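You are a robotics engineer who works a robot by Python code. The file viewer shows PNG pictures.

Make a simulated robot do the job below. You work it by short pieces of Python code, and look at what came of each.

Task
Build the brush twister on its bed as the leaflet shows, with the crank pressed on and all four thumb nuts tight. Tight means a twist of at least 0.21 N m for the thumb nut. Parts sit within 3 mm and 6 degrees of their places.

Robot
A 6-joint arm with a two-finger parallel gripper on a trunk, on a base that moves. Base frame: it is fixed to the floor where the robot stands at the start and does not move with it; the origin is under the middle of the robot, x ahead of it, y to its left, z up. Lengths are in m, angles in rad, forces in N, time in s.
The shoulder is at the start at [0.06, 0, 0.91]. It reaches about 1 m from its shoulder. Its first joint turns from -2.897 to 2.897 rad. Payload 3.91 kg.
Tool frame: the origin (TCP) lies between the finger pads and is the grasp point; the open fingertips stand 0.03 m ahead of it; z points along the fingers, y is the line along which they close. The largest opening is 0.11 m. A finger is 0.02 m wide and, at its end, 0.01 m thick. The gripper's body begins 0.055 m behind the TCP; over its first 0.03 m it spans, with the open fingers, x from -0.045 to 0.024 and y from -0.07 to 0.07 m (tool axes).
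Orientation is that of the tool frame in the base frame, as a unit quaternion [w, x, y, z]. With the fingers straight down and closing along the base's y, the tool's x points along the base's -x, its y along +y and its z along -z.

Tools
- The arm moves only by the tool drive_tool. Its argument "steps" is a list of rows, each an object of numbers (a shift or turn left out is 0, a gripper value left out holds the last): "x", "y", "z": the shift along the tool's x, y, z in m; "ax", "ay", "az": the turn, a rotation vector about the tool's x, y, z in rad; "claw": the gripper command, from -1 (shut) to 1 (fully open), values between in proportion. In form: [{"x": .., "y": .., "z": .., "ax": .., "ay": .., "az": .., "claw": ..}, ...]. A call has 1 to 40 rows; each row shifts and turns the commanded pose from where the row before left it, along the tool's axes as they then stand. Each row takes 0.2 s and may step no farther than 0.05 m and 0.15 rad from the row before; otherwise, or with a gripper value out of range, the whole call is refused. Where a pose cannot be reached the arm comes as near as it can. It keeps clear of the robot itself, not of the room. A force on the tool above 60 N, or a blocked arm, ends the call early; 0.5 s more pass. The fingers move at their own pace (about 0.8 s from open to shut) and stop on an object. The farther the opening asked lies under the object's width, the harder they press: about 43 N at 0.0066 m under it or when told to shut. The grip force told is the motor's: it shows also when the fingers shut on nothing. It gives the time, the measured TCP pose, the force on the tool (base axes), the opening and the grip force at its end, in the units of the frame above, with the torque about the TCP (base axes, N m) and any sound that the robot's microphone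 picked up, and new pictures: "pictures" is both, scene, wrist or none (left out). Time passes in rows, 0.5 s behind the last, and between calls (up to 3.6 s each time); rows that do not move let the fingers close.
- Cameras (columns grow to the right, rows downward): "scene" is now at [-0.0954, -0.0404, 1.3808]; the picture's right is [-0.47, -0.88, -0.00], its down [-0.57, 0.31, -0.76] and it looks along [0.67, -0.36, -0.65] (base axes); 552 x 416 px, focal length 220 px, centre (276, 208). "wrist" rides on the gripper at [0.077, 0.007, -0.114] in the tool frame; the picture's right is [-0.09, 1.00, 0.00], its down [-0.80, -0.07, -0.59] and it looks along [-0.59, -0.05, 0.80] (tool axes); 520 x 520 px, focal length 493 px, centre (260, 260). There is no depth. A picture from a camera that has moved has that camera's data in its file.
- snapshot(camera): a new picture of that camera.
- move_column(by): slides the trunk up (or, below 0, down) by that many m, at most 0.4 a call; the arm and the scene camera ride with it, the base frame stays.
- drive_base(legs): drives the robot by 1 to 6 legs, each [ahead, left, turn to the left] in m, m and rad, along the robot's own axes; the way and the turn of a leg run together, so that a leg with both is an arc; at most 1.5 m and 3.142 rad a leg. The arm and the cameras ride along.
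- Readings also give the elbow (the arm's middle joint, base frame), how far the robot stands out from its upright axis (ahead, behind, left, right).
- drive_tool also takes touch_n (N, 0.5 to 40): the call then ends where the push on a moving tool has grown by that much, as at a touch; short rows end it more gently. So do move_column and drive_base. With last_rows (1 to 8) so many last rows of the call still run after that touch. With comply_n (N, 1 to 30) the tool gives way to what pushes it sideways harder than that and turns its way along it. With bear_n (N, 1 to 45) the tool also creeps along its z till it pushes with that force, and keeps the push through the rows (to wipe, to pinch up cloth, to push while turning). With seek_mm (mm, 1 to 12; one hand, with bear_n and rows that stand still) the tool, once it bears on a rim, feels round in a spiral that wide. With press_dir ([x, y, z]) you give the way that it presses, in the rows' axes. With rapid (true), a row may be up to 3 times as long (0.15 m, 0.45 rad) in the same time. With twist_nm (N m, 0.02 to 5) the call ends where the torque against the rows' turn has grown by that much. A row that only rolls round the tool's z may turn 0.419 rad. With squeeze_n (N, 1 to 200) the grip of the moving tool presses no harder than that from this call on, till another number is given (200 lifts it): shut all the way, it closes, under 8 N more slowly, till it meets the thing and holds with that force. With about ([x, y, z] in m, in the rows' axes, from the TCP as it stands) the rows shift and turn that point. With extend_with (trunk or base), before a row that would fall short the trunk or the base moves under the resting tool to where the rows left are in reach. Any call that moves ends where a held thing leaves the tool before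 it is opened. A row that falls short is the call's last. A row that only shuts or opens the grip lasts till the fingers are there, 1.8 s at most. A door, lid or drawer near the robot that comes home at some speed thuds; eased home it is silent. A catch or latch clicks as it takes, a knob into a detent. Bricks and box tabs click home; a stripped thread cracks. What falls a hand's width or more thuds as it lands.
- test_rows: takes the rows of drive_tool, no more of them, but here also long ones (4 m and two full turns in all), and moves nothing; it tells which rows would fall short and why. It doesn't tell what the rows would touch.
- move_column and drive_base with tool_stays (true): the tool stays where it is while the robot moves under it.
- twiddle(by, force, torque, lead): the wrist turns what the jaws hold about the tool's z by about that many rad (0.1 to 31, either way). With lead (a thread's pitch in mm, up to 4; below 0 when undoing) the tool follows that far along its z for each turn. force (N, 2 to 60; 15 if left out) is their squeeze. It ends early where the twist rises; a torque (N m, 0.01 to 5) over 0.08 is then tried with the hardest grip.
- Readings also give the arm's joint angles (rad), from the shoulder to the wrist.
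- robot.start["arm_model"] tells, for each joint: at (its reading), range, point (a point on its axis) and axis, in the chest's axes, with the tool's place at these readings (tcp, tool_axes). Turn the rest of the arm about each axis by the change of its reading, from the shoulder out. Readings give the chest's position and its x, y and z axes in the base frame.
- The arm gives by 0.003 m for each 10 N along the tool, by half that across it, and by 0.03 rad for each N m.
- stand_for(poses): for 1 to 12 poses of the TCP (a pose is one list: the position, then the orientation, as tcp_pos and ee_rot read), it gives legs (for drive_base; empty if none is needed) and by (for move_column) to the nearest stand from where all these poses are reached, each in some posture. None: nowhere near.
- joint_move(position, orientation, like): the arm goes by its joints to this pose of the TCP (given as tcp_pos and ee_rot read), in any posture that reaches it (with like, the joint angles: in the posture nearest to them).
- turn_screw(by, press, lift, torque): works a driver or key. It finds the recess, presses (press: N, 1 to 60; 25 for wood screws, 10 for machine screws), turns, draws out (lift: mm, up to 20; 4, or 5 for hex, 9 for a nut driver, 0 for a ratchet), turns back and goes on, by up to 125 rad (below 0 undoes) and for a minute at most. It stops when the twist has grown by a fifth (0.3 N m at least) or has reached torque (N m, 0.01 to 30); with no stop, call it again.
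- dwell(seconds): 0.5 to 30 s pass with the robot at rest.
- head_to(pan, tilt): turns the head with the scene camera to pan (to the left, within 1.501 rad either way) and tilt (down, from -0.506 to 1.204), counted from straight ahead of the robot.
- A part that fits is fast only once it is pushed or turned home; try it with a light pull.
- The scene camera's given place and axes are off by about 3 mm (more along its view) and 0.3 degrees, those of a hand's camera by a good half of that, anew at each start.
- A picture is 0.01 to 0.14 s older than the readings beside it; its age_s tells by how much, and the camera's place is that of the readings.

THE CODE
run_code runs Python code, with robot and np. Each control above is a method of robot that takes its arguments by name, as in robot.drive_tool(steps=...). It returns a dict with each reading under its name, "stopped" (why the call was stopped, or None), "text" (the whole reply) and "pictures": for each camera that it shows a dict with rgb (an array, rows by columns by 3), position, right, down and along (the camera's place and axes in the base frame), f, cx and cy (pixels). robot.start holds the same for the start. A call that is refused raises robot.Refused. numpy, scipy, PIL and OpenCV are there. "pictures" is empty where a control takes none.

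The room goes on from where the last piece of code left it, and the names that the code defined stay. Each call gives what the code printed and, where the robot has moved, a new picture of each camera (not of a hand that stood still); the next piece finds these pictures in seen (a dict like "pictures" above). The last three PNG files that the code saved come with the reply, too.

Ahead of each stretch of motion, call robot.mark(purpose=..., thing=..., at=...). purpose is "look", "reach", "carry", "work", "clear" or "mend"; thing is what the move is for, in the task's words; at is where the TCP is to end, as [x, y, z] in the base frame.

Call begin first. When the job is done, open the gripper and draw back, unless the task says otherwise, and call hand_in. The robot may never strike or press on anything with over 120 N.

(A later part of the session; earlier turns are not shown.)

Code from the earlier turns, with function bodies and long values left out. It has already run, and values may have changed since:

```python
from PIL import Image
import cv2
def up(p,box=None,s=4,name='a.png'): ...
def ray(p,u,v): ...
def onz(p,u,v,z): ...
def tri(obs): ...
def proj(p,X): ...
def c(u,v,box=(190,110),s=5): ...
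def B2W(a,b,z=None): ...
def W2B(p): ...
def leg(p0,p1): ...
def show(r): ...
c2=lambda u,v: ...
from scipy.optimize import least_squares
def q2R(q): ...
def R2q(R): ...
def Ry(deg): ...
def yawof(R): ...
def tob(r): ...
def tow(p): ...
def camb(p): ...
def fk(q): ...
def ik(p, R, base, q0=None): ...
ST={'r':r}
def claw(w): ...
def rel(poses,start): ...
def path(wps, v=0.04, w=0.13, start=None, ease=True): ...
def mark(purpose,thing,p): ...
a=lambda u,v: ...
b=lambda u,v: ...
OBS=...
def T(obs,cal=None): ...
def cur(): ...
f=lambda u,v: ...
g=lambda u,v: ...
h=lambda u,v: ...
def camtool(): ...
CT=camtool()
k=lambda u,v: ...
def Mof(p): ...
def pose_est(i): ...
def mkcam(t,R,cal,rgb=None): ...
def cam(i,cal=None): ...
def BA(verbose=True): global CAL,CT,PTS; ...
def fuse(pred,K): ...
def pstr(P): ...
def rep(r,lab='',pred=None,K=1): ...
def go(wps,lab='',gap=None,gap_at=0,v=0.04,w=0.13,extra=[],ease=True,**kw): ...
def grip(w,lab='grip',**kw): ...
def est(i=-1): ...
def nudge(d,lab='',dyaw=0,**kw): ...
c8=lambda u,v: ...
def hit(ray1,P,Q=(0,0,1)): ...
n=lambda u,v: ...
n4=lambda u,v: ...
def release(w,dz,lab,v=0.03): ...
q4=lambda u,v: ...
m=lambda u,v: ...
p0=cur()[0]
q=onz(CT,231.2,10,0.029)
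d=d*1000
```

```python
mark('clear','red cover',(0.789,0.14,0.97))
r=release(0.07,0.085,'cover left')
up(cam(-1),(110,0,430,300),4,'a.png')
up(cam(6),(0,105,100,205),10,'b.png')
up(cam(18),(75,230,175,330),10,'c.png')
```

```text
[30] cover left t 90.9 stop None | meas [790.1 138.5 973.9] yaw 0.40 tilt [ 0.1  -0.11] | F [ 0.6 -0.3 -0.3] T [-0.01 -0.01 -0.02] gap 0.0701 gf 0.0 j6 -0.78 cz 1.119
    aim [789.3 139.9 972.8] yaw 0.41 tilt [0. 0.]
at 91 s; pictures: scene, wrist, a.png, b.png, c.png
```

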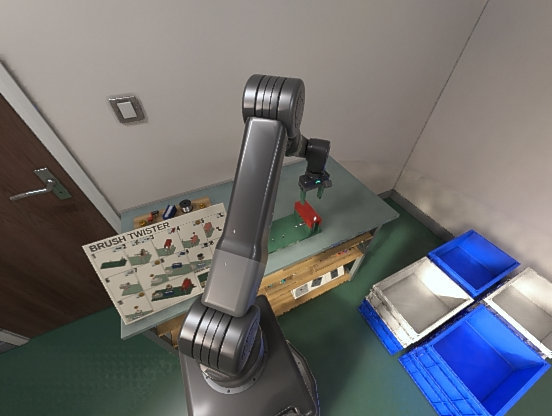

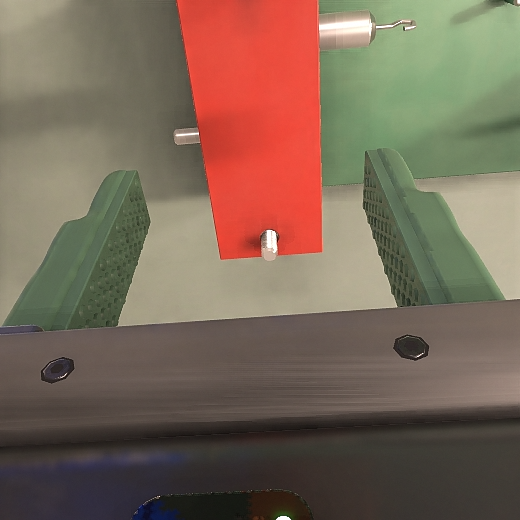

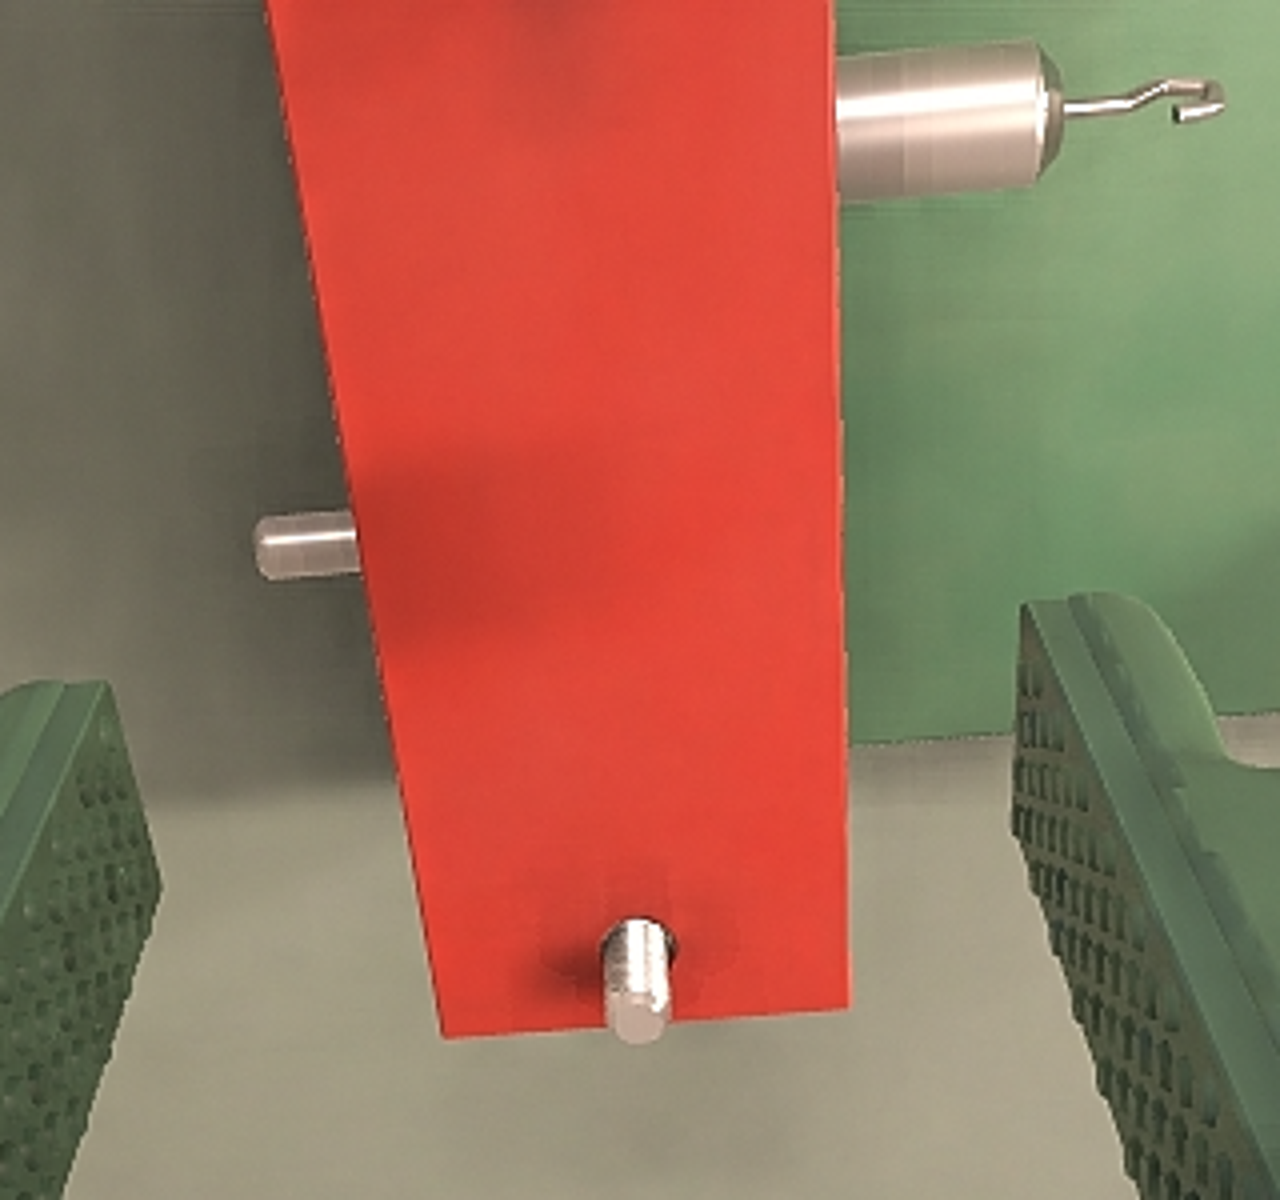

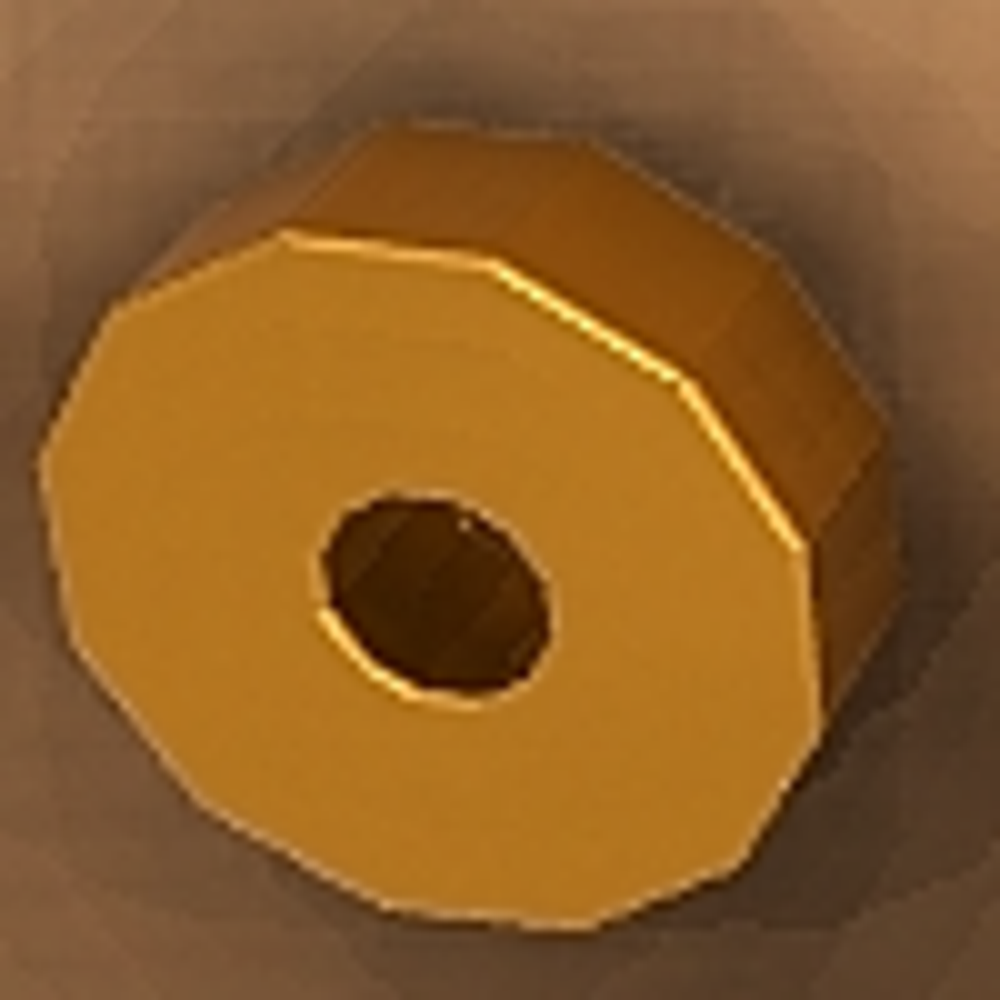

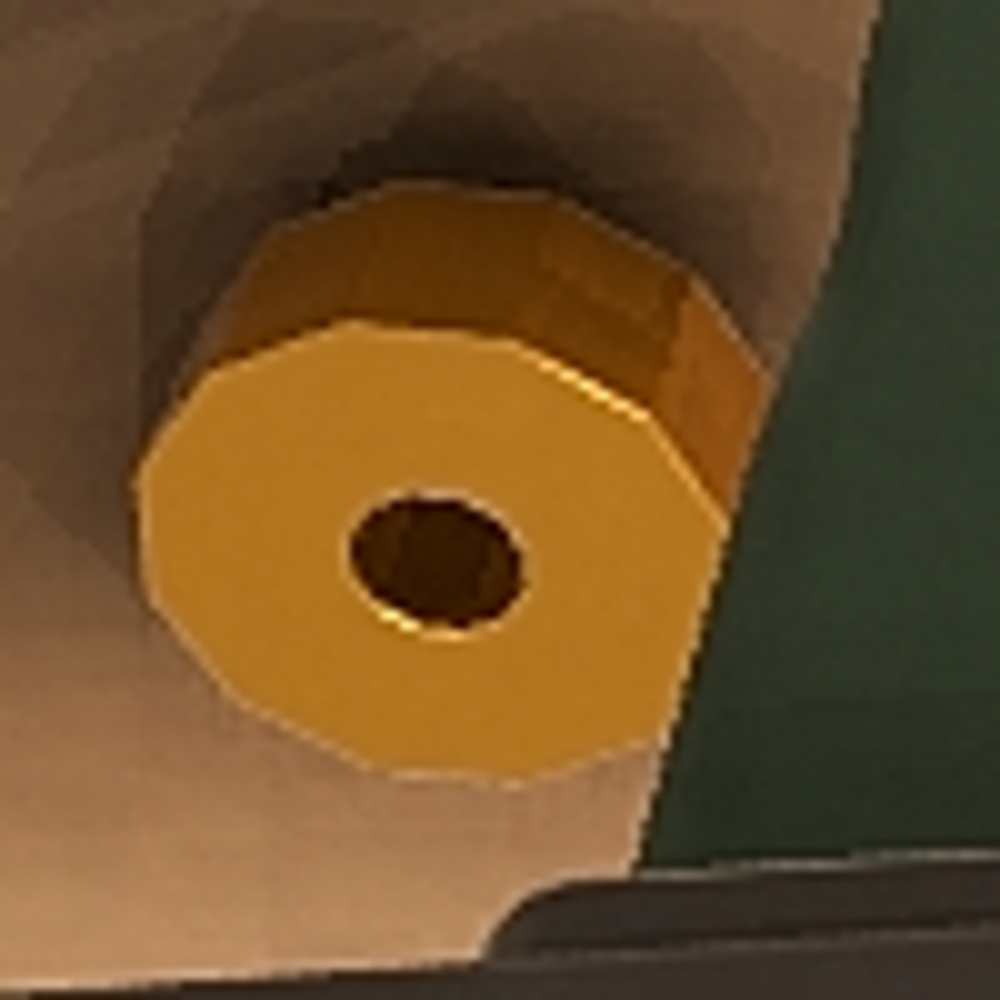

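```python
OBS['nut2'].append((18,118.7,286.3));OBS['studB'].append((30,110+637/4,1020/4))
BA(False);print(PTS['nut2']*1000,PTS['studB']*1000,PTS['studF']*1000)
C=cam(6);w6=lambda u,v:(u/10,105+v/10);zn=PTS['nut2'][2]
V=np.array([onz(C,*w6(*uv),zn) for uv in [(40,462),(110,318),(282,232),(490,258),(686,380),(808,545),(822,735),(738,868),(592,930),(385,908),(200,803),(75,645)]])
c0=V.mean(0);print(c0*1000,np.linalg.norm(V-c0,axis=1)*1000,np.degrees(np.arctan2(*(V-c0)[:,1::-1].T))%30)
for t_,b_ in [((282,232),(388,122)),((490,258),(592,142)),((686,380),(778,262)),((808,545),(886,425))]:
    print(hit(ray(C,*w6(*b_)),onz(C,*w6(*t_),zn)))
C=cam(30)
for z in(0.876,0.879): print([np.round(onz(C,110+u/4,v/4,z)*1000,1) for u,v in [(442,1038),(850,1008),(639,945)]])
for k_,uv in dict(nut3=(650,550),nut4=(425,709),nut1=(1241,666)).items(): print(k_,onz(cam(4),uv[0]/3,uv[1]/3,zn)*1000)
up(cam(24),(210,265,285,325),12,'a.png');up(cam(4),(190,155,245,205),16,'b.png')
```

```text
cal mm/mrad [-0.8996  2.7244  0.9737 -3.184   2.7879  1.9901] finger [-0.4712  1.0799 -0.2493] cost 56.340326975896346 381
[214.3359 383.6345 806.5482] [788.1668 204.3824 891.2874] [788.8515  88.3399 890.506 ]
[214.1965 383.989  806.5482] [14.9468 14.863  15.0232 14.9488 14.8479 15.1278 14.9825 14.9761 14.9768 14.8922 14.8825 14.936 ] [2.6523 4.2845 2.6211 3.3434 2.6413 3.6899 1.7935 2.4208 4.5931 2.4993 2.1007 2.7875]
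(array([0.2149, 0.369 , 0.7953]), np.float64(7.808912431253712e-05))
(array([0.2075, 0.3706, 0.7947]), np.float64(4.0969866151995545e-05))
(array([0.2017, 0.376 , 0.7948]), np.float64(3.605238165653816e-05))
(array([0.1991, 0.383 , 0.7953]), np.float64(9.168482622426672e-05))
[array([814.8, 216.1, 876. ]), array([760.7, 215.7, 876. ]), array([787.7, 203.5, 876. ])]
[array([814.4, 213.9, 879. ]), array([761. , 213.6, 879. ]), array([787.6, 201.5, 879. ])]
nut3 [289.6665 404.9471 806.5482]
nut4 [373.6731 456.9848 806.5482]
nut1 [101.0111 465.3814 806.5482]
at 91 s; pictures: a.png, b.png
```

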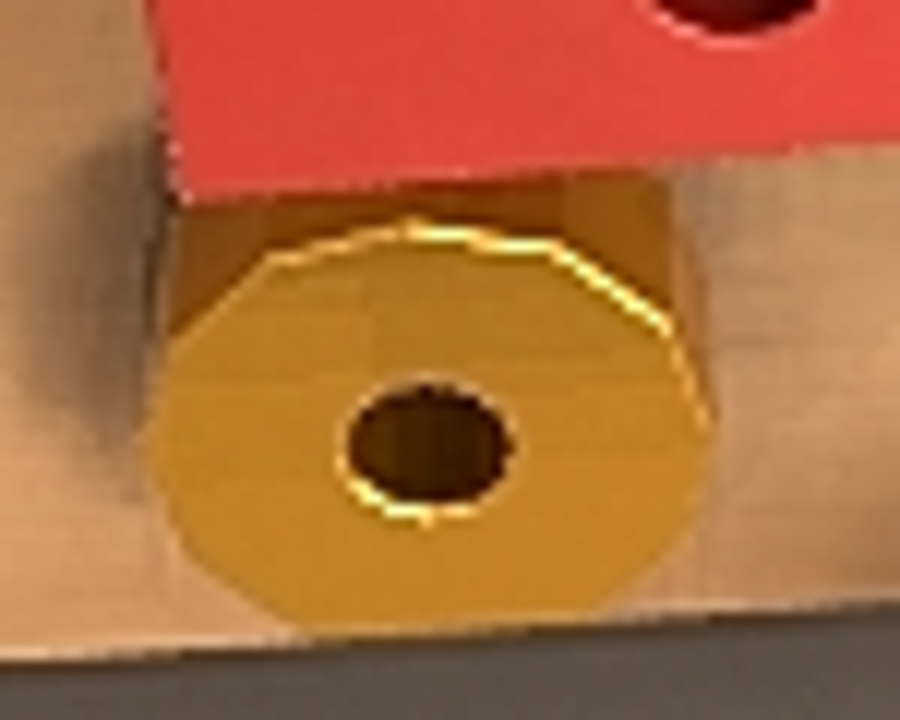

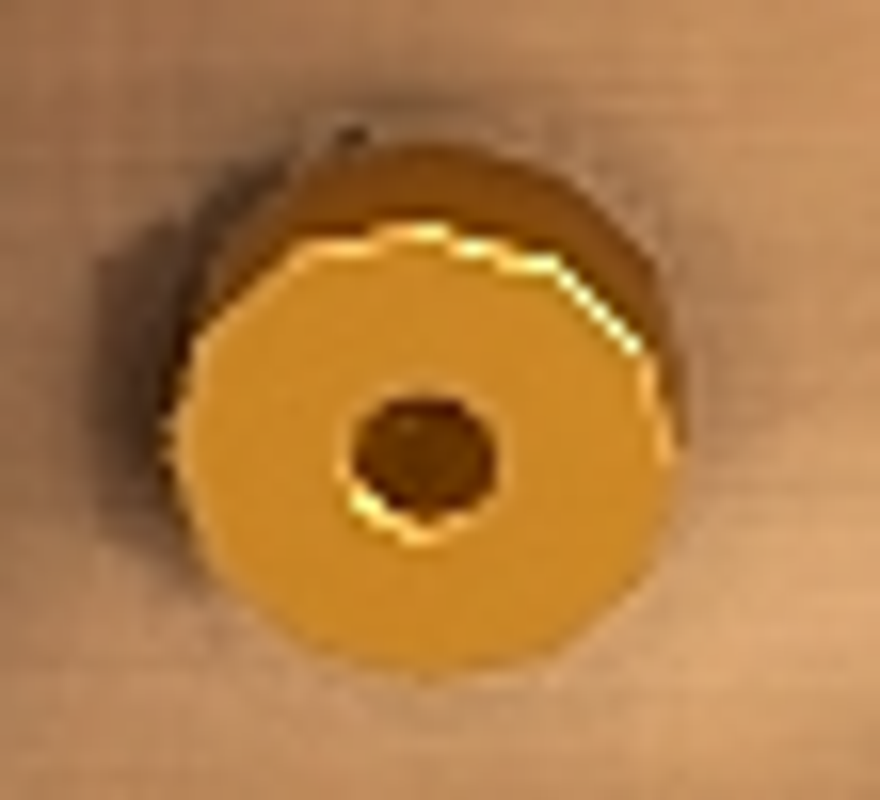

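```python
C=cam(24);V=np.array([onz(C,210+u/12,265+v/12,0.8065) for u,v in [(405,228),(550,250),(668,328),(715,425),(275,262),(142,440)]]);c0=onz(C,210+430/12,265+448/12,0.8065)
print(c0*1000,np.degrees(np.arctan2(*(V-c0)[:,1::-1].T))%30)
up(cam(22),(205,110,265,195),12,'b.png')
mark('reach','thumb nut',(0.374,0.457,0.827))
r=go([((0.74,0.20,0.985),0),((0.55,0.37,0.97),-6),((0.39,0.45,0.915),-14),((0.374,0.457,0.87),-14)],'nut4 above',gap=0.046)
up(cam(-1),(130,30,390,250),5,'a.png')
```

```text
[374.0695 457.1506 806.5   ] [27.9024 28.3379 26.9264 29.5902 25.4679 21.4399]
[31] nut4 above t 95.3 stop None | meas [375.5 457.3 871.2] yaw -13.99 tilt [-0.15  0.28] | F [0.  0.6 0. ] T [-0.04 -0.02 -0.01] gap 0.0457 gf 0.1 j6 0.271 cz 1.1183
    aim [374. 457. 870.] yaw -14.00 tilt [0. 0.]
at 95 s; pictures: scene, wrist, b.png, a.png
```

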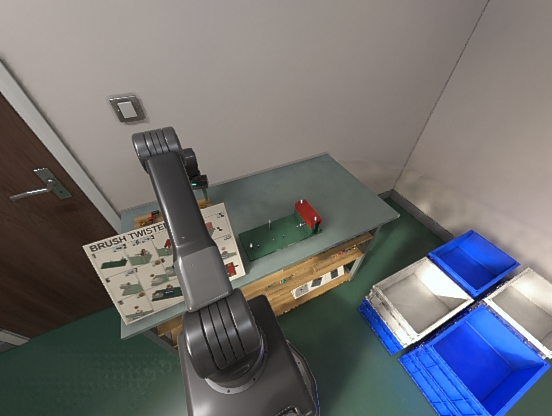

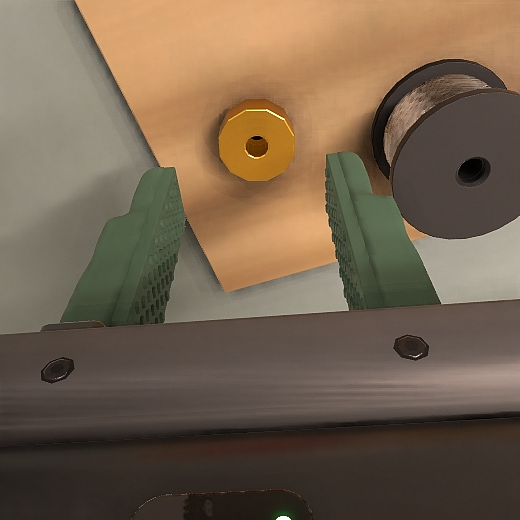

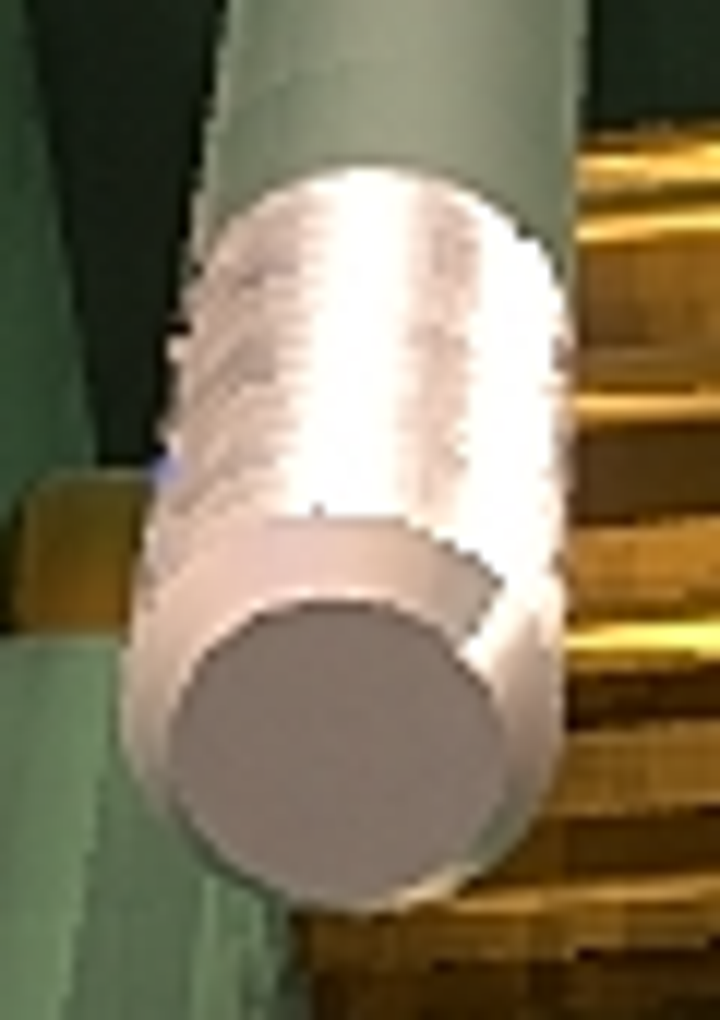

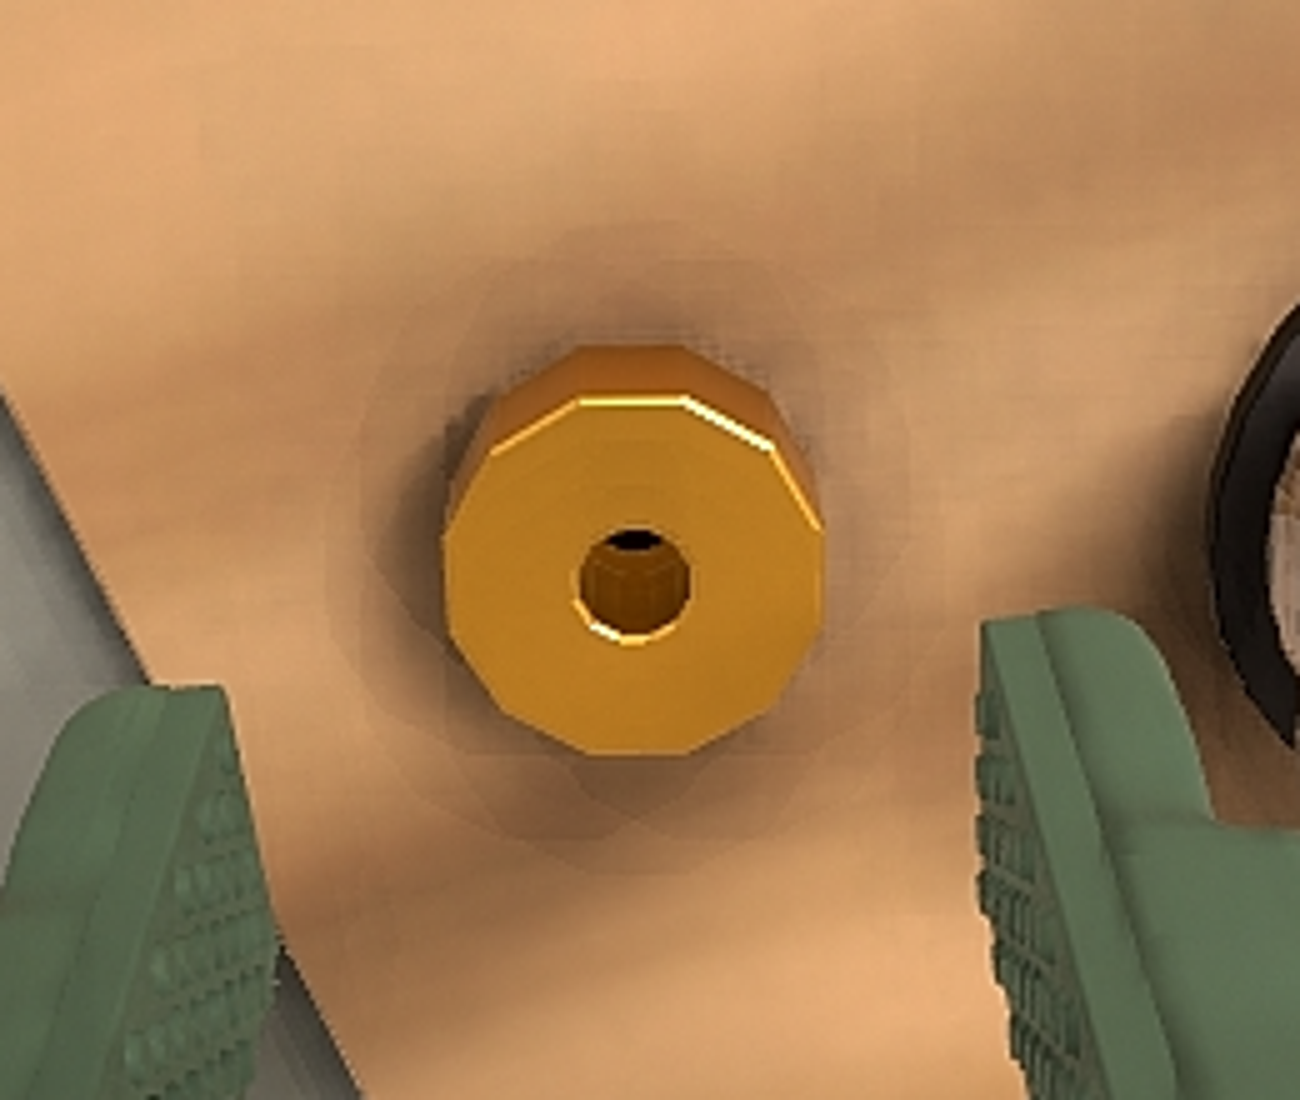

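```python
from scipy.ndimage import map_coordinates, gaussian_filter
def projN(C,X):
    d=X-C['position'];z=d@C['along'];return np.c_[260+C['f']*(d@C['right'])/z,260+C['f']*(d@C['down'])/z]
def edgefit(C,rgb,model,x0,free,iters=(5,3,2,1.5),name=None,sig=0.6):
    # model(x)-> (pts Nx3, tangents Nx3); snaps to the strongest colour edge along each normal
    im=np.stack([gaussian_filter(rgb[...,k].astype(float),sig) for k in range(3)],-1);x=np.array(x0,float);free=list(free)
    for w in iters:
        P,Tn=model(x);U=projN(C,P);t=projN(C,P+1e-4*Tn)-U;t/=np.linalg.norm(t,axis=1)[:,None];N=np.c_[-t[:,1],t[:,0]]
        s=np.arange(-w,w+.01,.1);S=U[:,None]+s[None,:,None]*N[:,None]
        sm=lambda S:np.stack([map_coordinates(im[...,k],[S[...,1]-.5,S[...,0]-.5],order=1,mode='nearest') for k in range(3)],-1)
        G=np.linalg.norm(sm(S+.7*N[:,None])-sm(S-.7*N[:,None]),axis=-1);j=G.argmax(1);E=U+s[j][:,None]*N;wt=np.minimum(G.max(1)/25,1)*(j>0)*(j<len(s)-1)
        def res(y):
            xx=x.copy();xx[free]=y;return wt*np.sum((projN(C,model(xx)[0])-E)*N,1)
        so=least_squares(res,x[free],loss='cauchy',f_scale=0.5,x_scale=1e-3);x[free]=so.x
    if name:
        U=projN(C,model(x)[0]);lo=np.maximum(U.min(0)-15,0).astype(int);hi=np.minimum(U.max(0)+15,520).astype(int);sc=max(2,int(700/max(hi-lo)))
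        I=np.array(Image.fromarray(rgb).crop((*lo,*hi)).resize(tuple((hi-lo)*sc),Image.BICUBIC))
        for u in (U-lo)*sc: cv2.circle(I,(int(u[0]),int(u[1])),1,(0,0,255),-1)
        Image.fromarray(I).save(name)
    return x,float(np.median(np.abs(so.fun)))
def poly12(x,sel=range(12)):
    P=[];Tn=[]
    for k in sel:
        a0,a1=x[3]+k*np.pi/6,x[3]+(k+1)*np.pi/6
        A=np.array([np.cos(a0),np.sin(a0),0])*x[4];B=np.array([np.cos(a1),np.sin(a1),0])*x[4]
        for s in np.linspace(.15,.85,6): P.append(x[:3]+A+s*(B-A));Tn.append((B-A)/np.linalg.norm(B-A))
    return np.array(P),np.array(Tn)
def circ(x,a0=0,a1=2*np.pi,n=48):
    a=np.linspace(a0,a1,n,endpoint=False);return x[:3]+x[3]*np.c_[np.cos(a),np.sin(a),0*a],np.c_[-np.sin(a),np.cos(a),0*a]
def fitnut(i,uv,z=0.8065,name='a.png'):
    C=cam(i);c0=onz(C,*uv,z);best=None
    for th in (0,10,20):
        x,e=edgefit(C,C['rgb'],poly12,[*c0,np.radians(th),0.015],[0,1,3,4])
        if best is None or e<best[1]: best=(x,e)
    x,e=edgefit(C,C['rgb'],poly12,best[0],[0,1,3,4],iters=(1.5,),name=name)
    print('nut',x[:3]*1000,'vertex at %.1f'%(np.degrees(x[3])%30),'R %.2f'%(x[4]*1000),'res %.2f'%e);return x
x=fitnut(31,(256.7,147))
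OBS['nut4'].append((31,*proj(cam(31),x[:3])));BA(False);print(PTS['nut4']*1000,pstr(est()))
x=fitnut(31,(256.7,147),PTS['nut4'][2])
```

```text
nut [374.2755 458.3797 806.5   ] vertex at 26.9 R 15.04 res 0.11
cal mm/mrad [-0.8575  2.7579  0.9664 -2.9761  2.6031  2.0035] finger [-0.467   1.0867 -0.2473] cost 56.43548028696718 389
[374.5538 459.4002 803.7144] [375.4 457.2 871.1] yaw -13.99 tilt [-0.15  0.29]
nut [374.5717 459.4097 803.7144] vertex at 26.9 R 15.27 res 0.11
at 95 s; pictures: a.png
```

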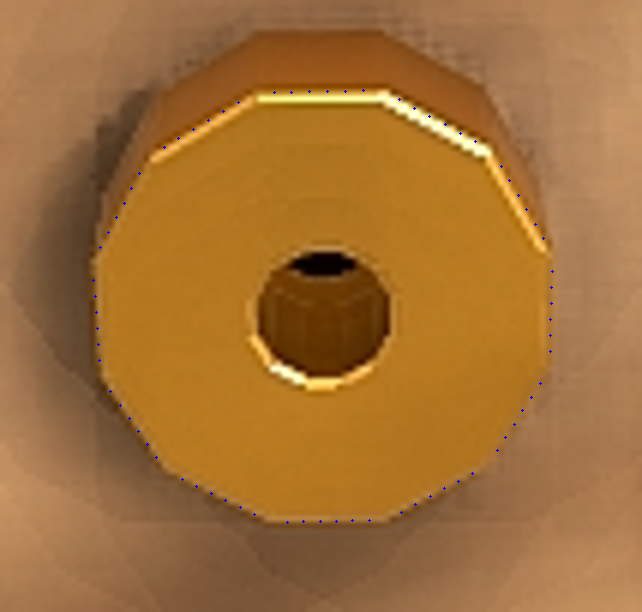

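```python
ST['cmd']=est()
r=go([((0.3744,0.4589,0.85),-18.1),((0.3744,0.4589,0.8265),-18.1)],'nut4 down',v=0.015)
def nutT(i=-1,z=0.021,uv=None,name='a.png',fz=False):
    rgb=cam(i)['rgb'];c0=np.array([0,0,z]) if uv is None else onz(CT,*uv,z)
    x,e=edgefit(CT,rgb,poly12,[*c0,np.radians(15),0.0151],[0,1,3,4] if not fz else [0,1,2,3],iters=(7,4,2,1.5),name=name)
    print('nut in tool',x[:3]*1000,'vertex %.1f'%(np.degrees(x[3])%30),'R %.2f'%(x[4]*1000),'res %.2f'%e);return x
x=nutT(z=cur()[0][2]-0.805)
```

```text
[32] nut4 down t 96.6 stop None | meas [372.7 456.7 825.9] yaw -17.97 tilt [ 0.06 -0.1 ] | F [-0.1 -0.5 -0.2] T [-0.01  0.02  0.  ] gap 0.0457 gf 0.0 j6 0.347 cz 1.1183
    aim [374.4 458.9 826.5] yaw -18.10 tilt [0. 0.]
nut in tool [-2.4206 -1.0434 21.1979] vertex 15.6 R 15.32 res 0.12
at 97 s; pictures: scene, wrist, a.png
```

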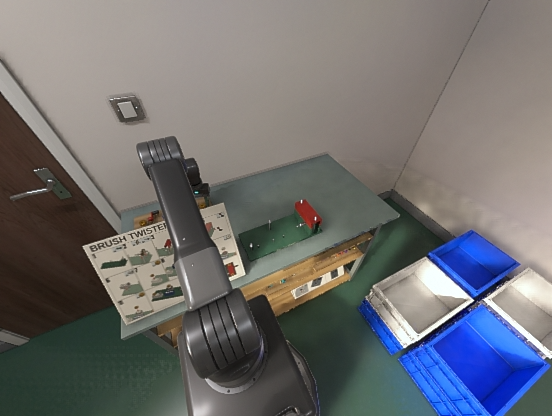

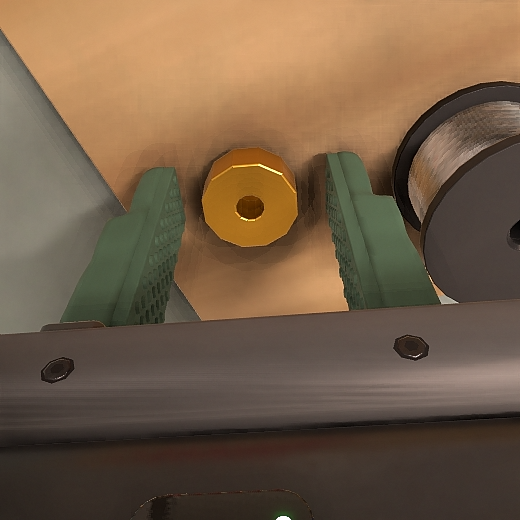

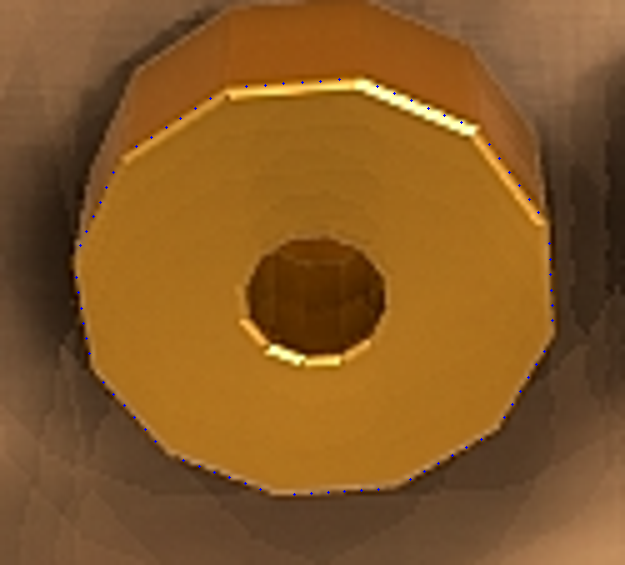

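```python
def tnudge(d,lab='',claw_=None,n=1,**kw):
    # shift in tool axes (mm)
    s=cur();d=np.array(d,float)/1000;rows=[dict(x=d[0]/n,y=d[1]/n,z=d[2]/n) for _ in range(n)]
    if claw_ is not None: rows+=[{'claw':claw(claw_)}]
    r=robot.drive_tool(steps=rows,pictures='wrist',**kw)
    return rep(r,lab,None if r['stopped'] else (s[0]+s[1]@d,s[1]),0.5)
mark('work','thumb nut',(0.3744,0.4585,0.8265))
r=tnudge((-1.5,-0.9,0),'nut4 grip',claw_=0,squeeze_n=25)
x=nutT(z=0.020)
```

```text
[33] nut4 grip t 97.9 stop None | meas [373.8 458.6 825.2] yaw -17.95 tilt [-0.05 -0.05] | F [ 1.   0.7 -0.2] T [ 0.01 -0.01 -0.01] gap 0.0286 gf 24.7 j6 0.344 cz 1.1183
    aim [374.9 459.  826.2] yaw -18.03 tilt [ 0.03 -0.05]
nut in tool [ 0.1957 -0.0314 20.    ] vertex 15.1 R 15.12 res 0.12
at 98 s; pictures: scene, wrist, a.png
```

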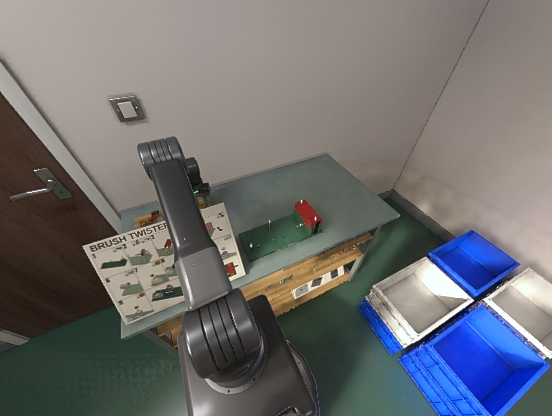

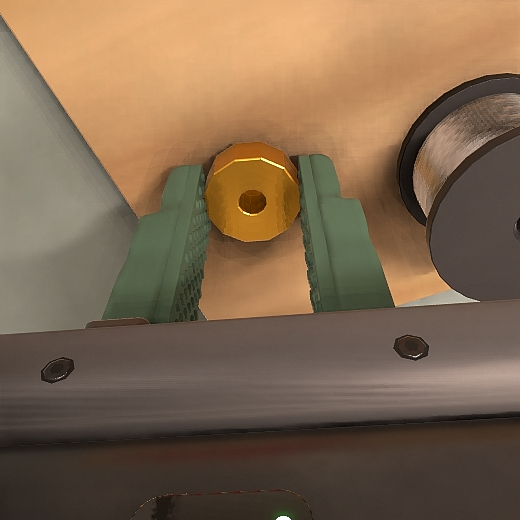

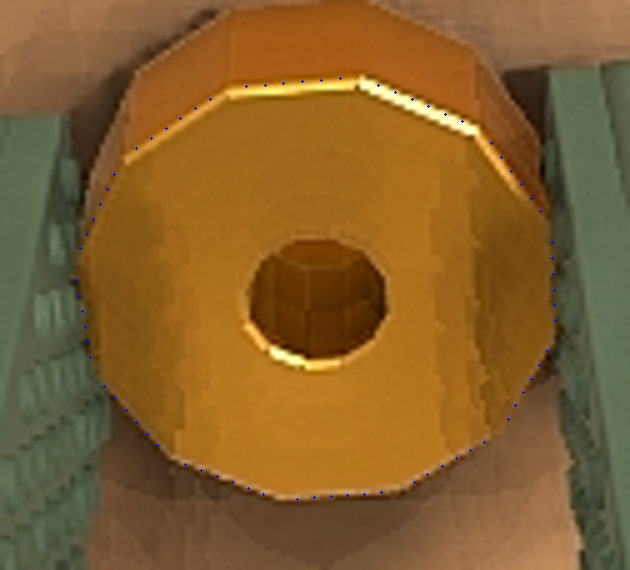

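```python
mark('carry','thumb nut',(0.7882,0.2044,0.918))
p0=cur()[0]
r=go([((p0[0],p0[1],0.86),-18),((0.40,0.445,0.91),-15),((0.60,0.33,0.975),-6),((0.77,0.215,0.985),0),((0.7882,0.2044,0.972),0)],'nut4 over')
up(cam(-1),(130,0,390,260),4,'a.png')
```

```text
[34] nut4 over t 102.3 stop None | meas [787.2 205.6 970.5] yaw -0.13 tilt [-0.04  0.04] | F [ 0.4 -0.2 -0.6] T [ 0.01 -0.01  0.  ] gap 0.0285 gf 24.2 j6 -0.693 cz 1.1191
    aim [788.2 204.4 972. ] yaw 0.00 tilt [0. 0.]
at 102 s; pictures: scene, wrist, a.png
```

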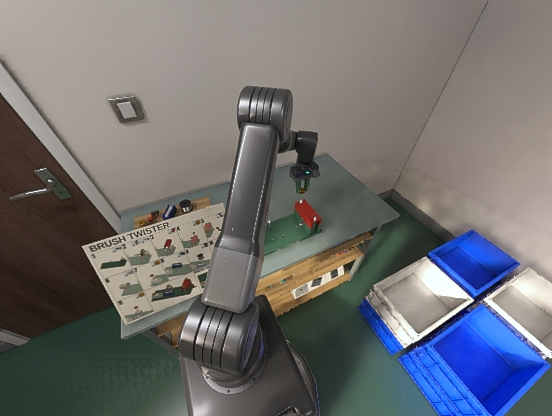

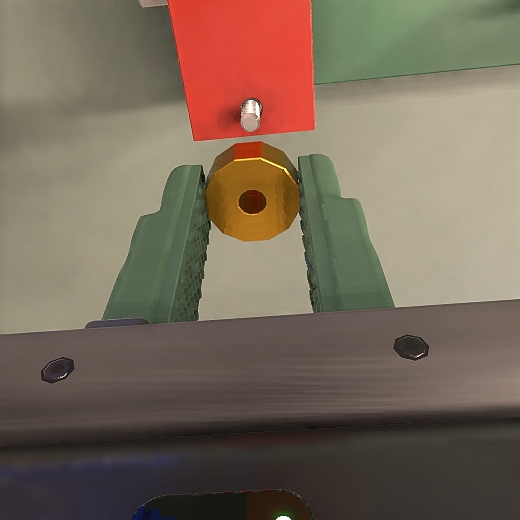

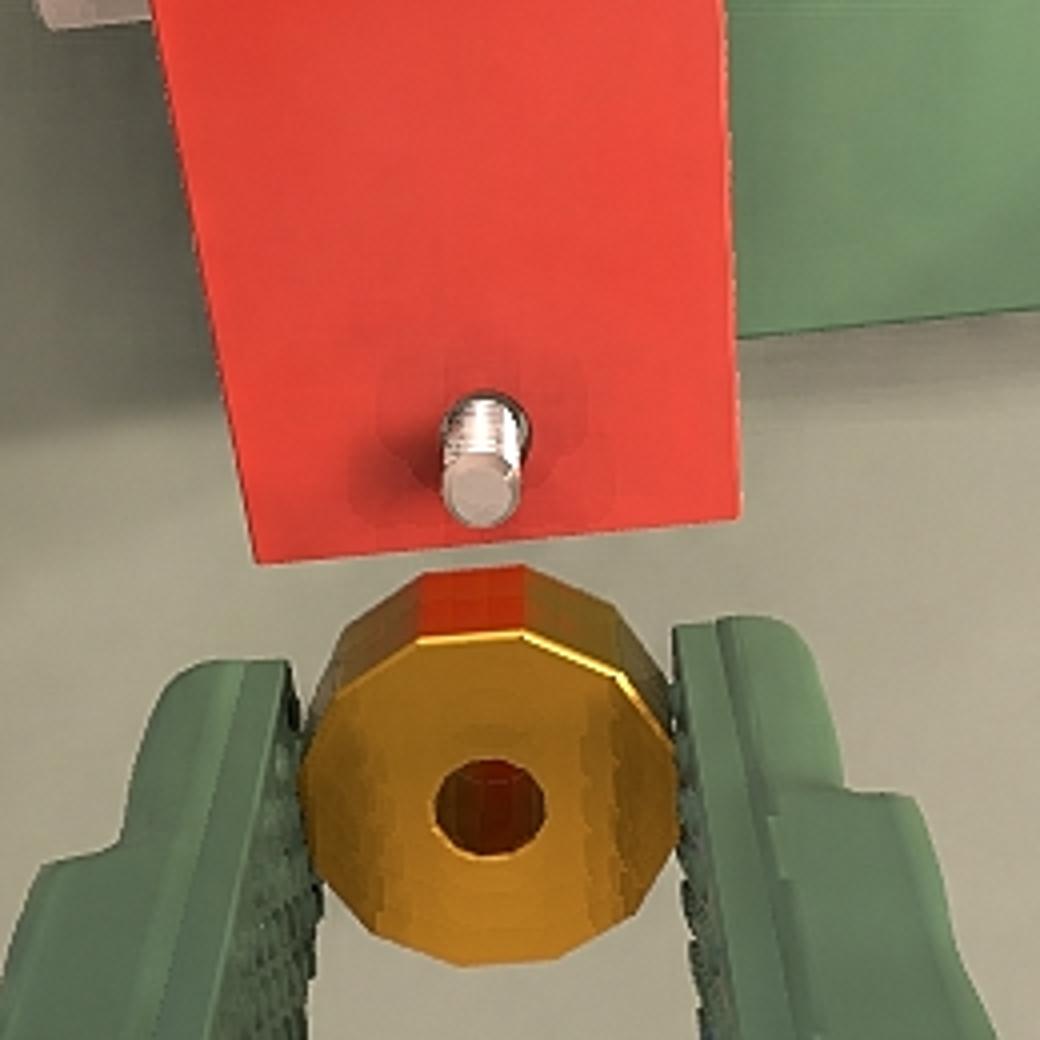

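```python
m=lambda u,v:(34,130+u/4,v/4)
OBS['studB'].append(m(481,497));OBS['cv1']=[m(256,564),(30,110+442/4,1038/4)];OBS['cv2']=[m(740,517),(30,110+850/4,1008/4)]
BA(False);print(PTS['studB']*1000,PTS['cv1']*1000,PTS['cv2']*1000,pstr(est()))
t,R=est();q=R.T@(PTS['studB']-t);print('stud in tool',q*1000)
def tmove(wl,lab='',v=0.015,**kw):
    # waypoints in tool axes (mm), attitude kept
    s=cur();ps=[];a=np.zeros(3)
    for w_ in wl:
        w_=np.array(w_,float)/1000;n=max(1,int(np.ceil(np.linalg.norm(w_-a)/v)))
        ps+=[a+(w_-a)*(k+1)/n for k in range(n)];a=w_
    D=np.diff(np.array([np.zeros(3)]+ps),axis=0)
    r=robot.drive_tool(steps=[dict(x=float(d[0]),y=float(d[1]),z=float(d[2])) for d in D],pictures='wrist',**kw)
    return rep(r,lab,None if (r['stopped'] or 'bear_n' in kw or 'comply_n' in kw) else (s[0]+s[1]@a,s[1]),0.5)
ST['cmd']=est()
q=q*1000
r=tmove([(q[0]-0.4,q[1],20),(q[0]-0.4,q[1],q[2]-31.5-4)],'nut4 low',v=0.012)
up(cam(-1),(130,0,390,260),4,'a.png')
```

```text
cal mm/mrad [-0.9058  2.7864  1.066  -2.8824  2.4693  2.2393] finger [-0.4777  1.0561 -0.2695] cost 57.93693557732117 405
[788.1978 203.886  891.7048] [814.3397 213.9432 878.7294] [761.1623 213.4813 878.8915] [787.  206.4 970.8] yaw -0.13 tilt [-0.02  0.05]
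stud in tool [ 2.5121 -1.2413 79.1118]
[35] nut4 low t 103.6 stop None | meas [788.7 204.5 928.1] yaw -0.06 tilt [-0.03  0.05] | F [-0.5  1.1  0.1] T [0.02 0.05 0.  ] gap 0.0285 gf 24.1 j6 -0.7 cz 1.1192
    aim [788.2 204.3 927.2] yaw -0.13 tilt [-0.02  0.05]
at 104 s; pictures: scene, wrist, a.png
```

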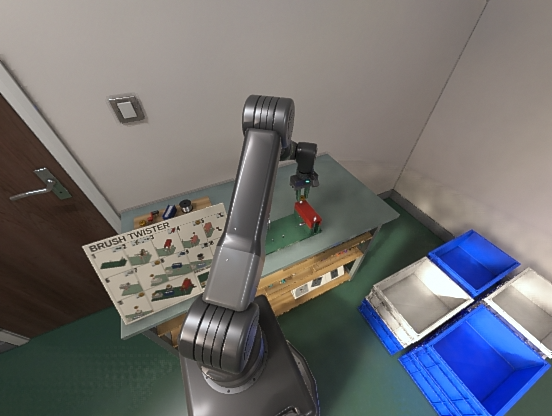

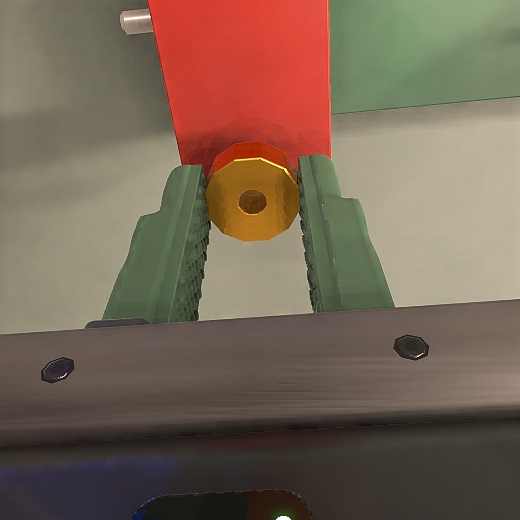

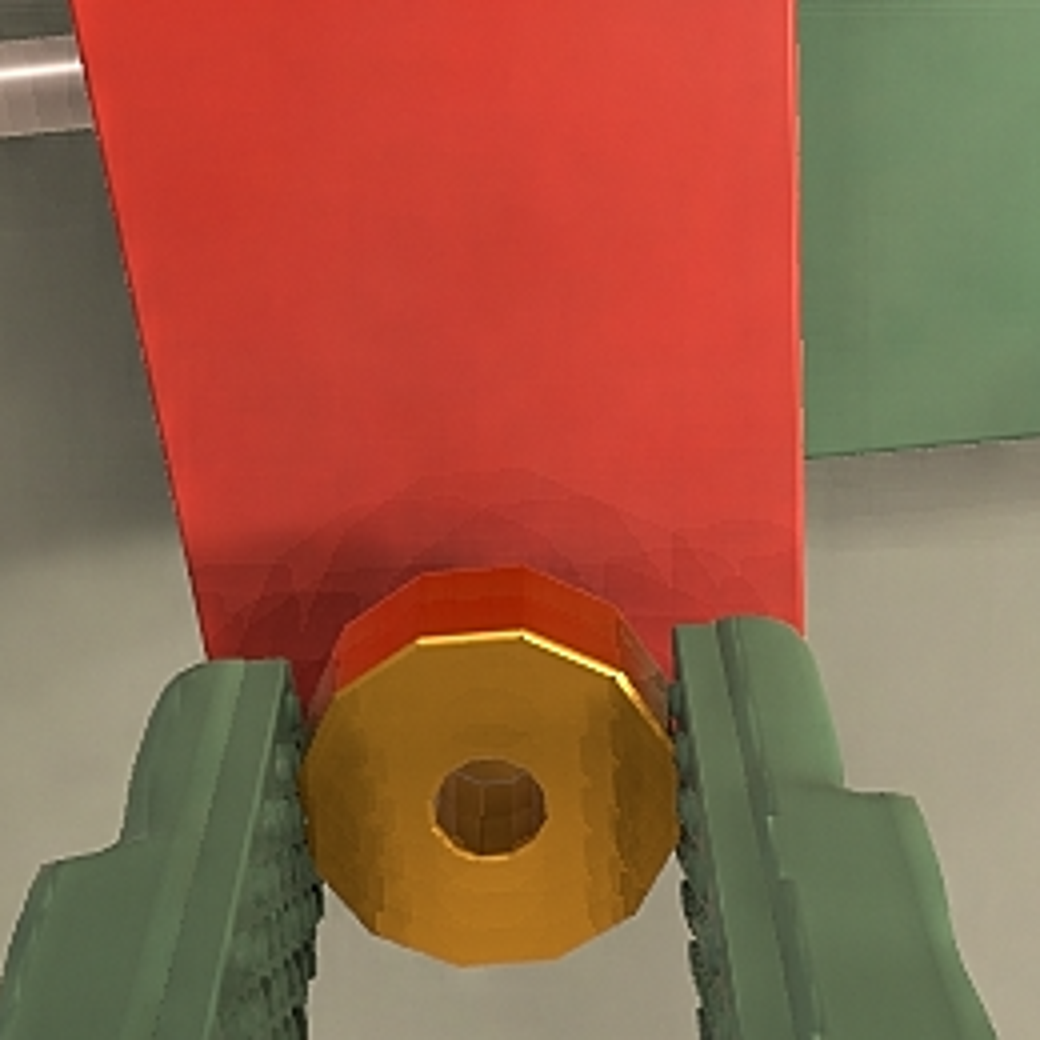

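```python
m=lambda u,v:(130+u/4,v/4)
for i,pts in [(35,[(73,0),(207,660),(799,0),(805,630)]),(34,[(152,0),(256,564),(727,0),(742,517)])]:
    print([np.round(onz(CT,*m(*uv),est(i)[0][2]-0.8788)*1000,2) for uv in pts])
print(onz(cam(35),*m(40,86),0.8343)*1000, onz(cam(30),110+310/4,546/4,0.8343)*1000)
r=tmove([(0,0,14)],'nut4 touch',v=0.0015,touch_n=3)
up(cam(-1),(130,80,390,260),4,'a.png')
```

```text
[array([ 54.24, -25.82,  49.27]), array([  1.14, -25.7 ,  49.27]), array([49.4 , 27.48, 49.27]), array([-0.85, 27.69, 49.27])]
[array([ 48.01, -27.58,  92.02]), array([ -7.58, -27.29,  92.02]), array([43.16, 25.74, 92.02]), array([-7.08, 25.96, 92.02])]
[828.6192 162.9023 834.3   ] [828.487 163.162 834.3  ]
[36] nut4 touch t 105.6 stop stopped in row 8: the force on the tool changed by as much as was asked; the commanded pose now lies on the row's line, as far along as the tool got | meas [788.5 204.2 919.9] yaw -0.05 tilt [-0.01  0.07] | F [-3.1 -0.3  0.6] T [ 0.06  0.03 -0.02] gap 0.0285 gf 24.6 j6 -0.698 cz 1.1191
   > stopped in row 8: the force on the tool changed by as much as was asked; the commanded pose now lies on the row's line, as far along as the tool got
at 106 s; pictures: scene, wrist, a.png
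```

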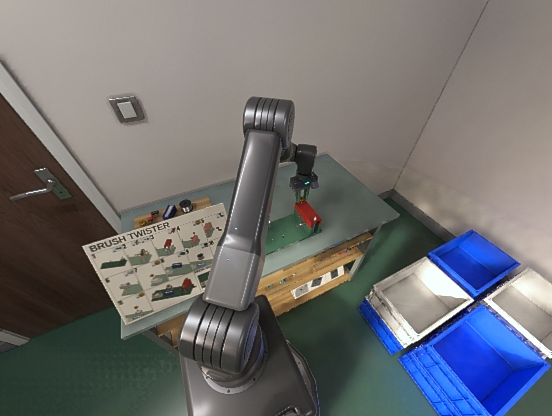

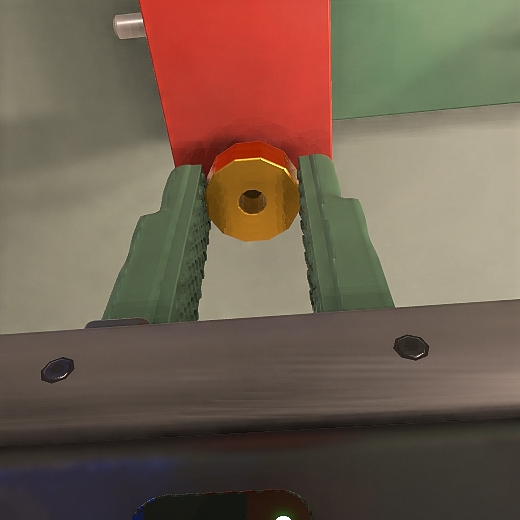

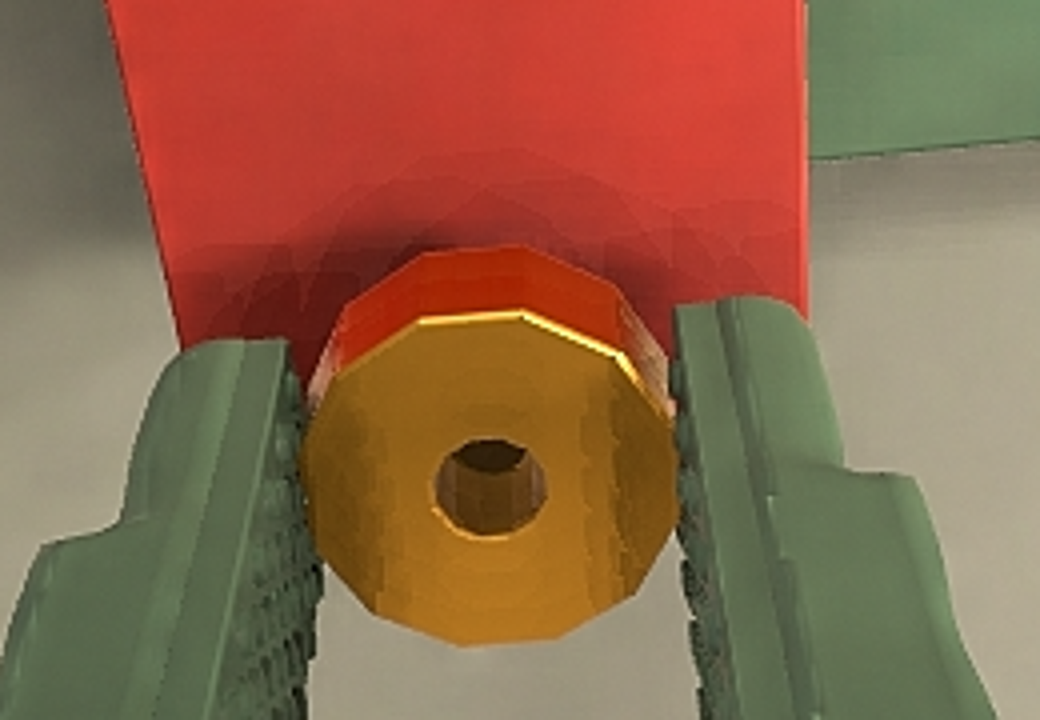

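```python
mark('work','thumb nut',(0.788,0.204,0.918))
rows=[dict(y=0.0005),dict(),dict()]+[dict(az=0.31,z=0.00125*0.31/(2*np.pi)) for _ in range(10)]
r=robot.drive_tool(steps=rows,bear_n=4,twist_nm=0.2,pictures='wrist');rep(r,'nut4 start');ST['yaw']=yawof(cur()[1])
up(cam(-1),(130,60,390,260),4,'a.png')
```

```text
[37] nut4 start t 108.7 stop None | meas [788.5 204.2 919.6] yaw -177.98 tilt [-0.08 -0.1 ] | F [ 0.6 -0.7  4.8] T [-0.   -0.03  0.03] gap 0.0285 gf 24.7 j6 2.41 cz 1.1192
at 109 s; pictures: scene, wrist, a.png
```

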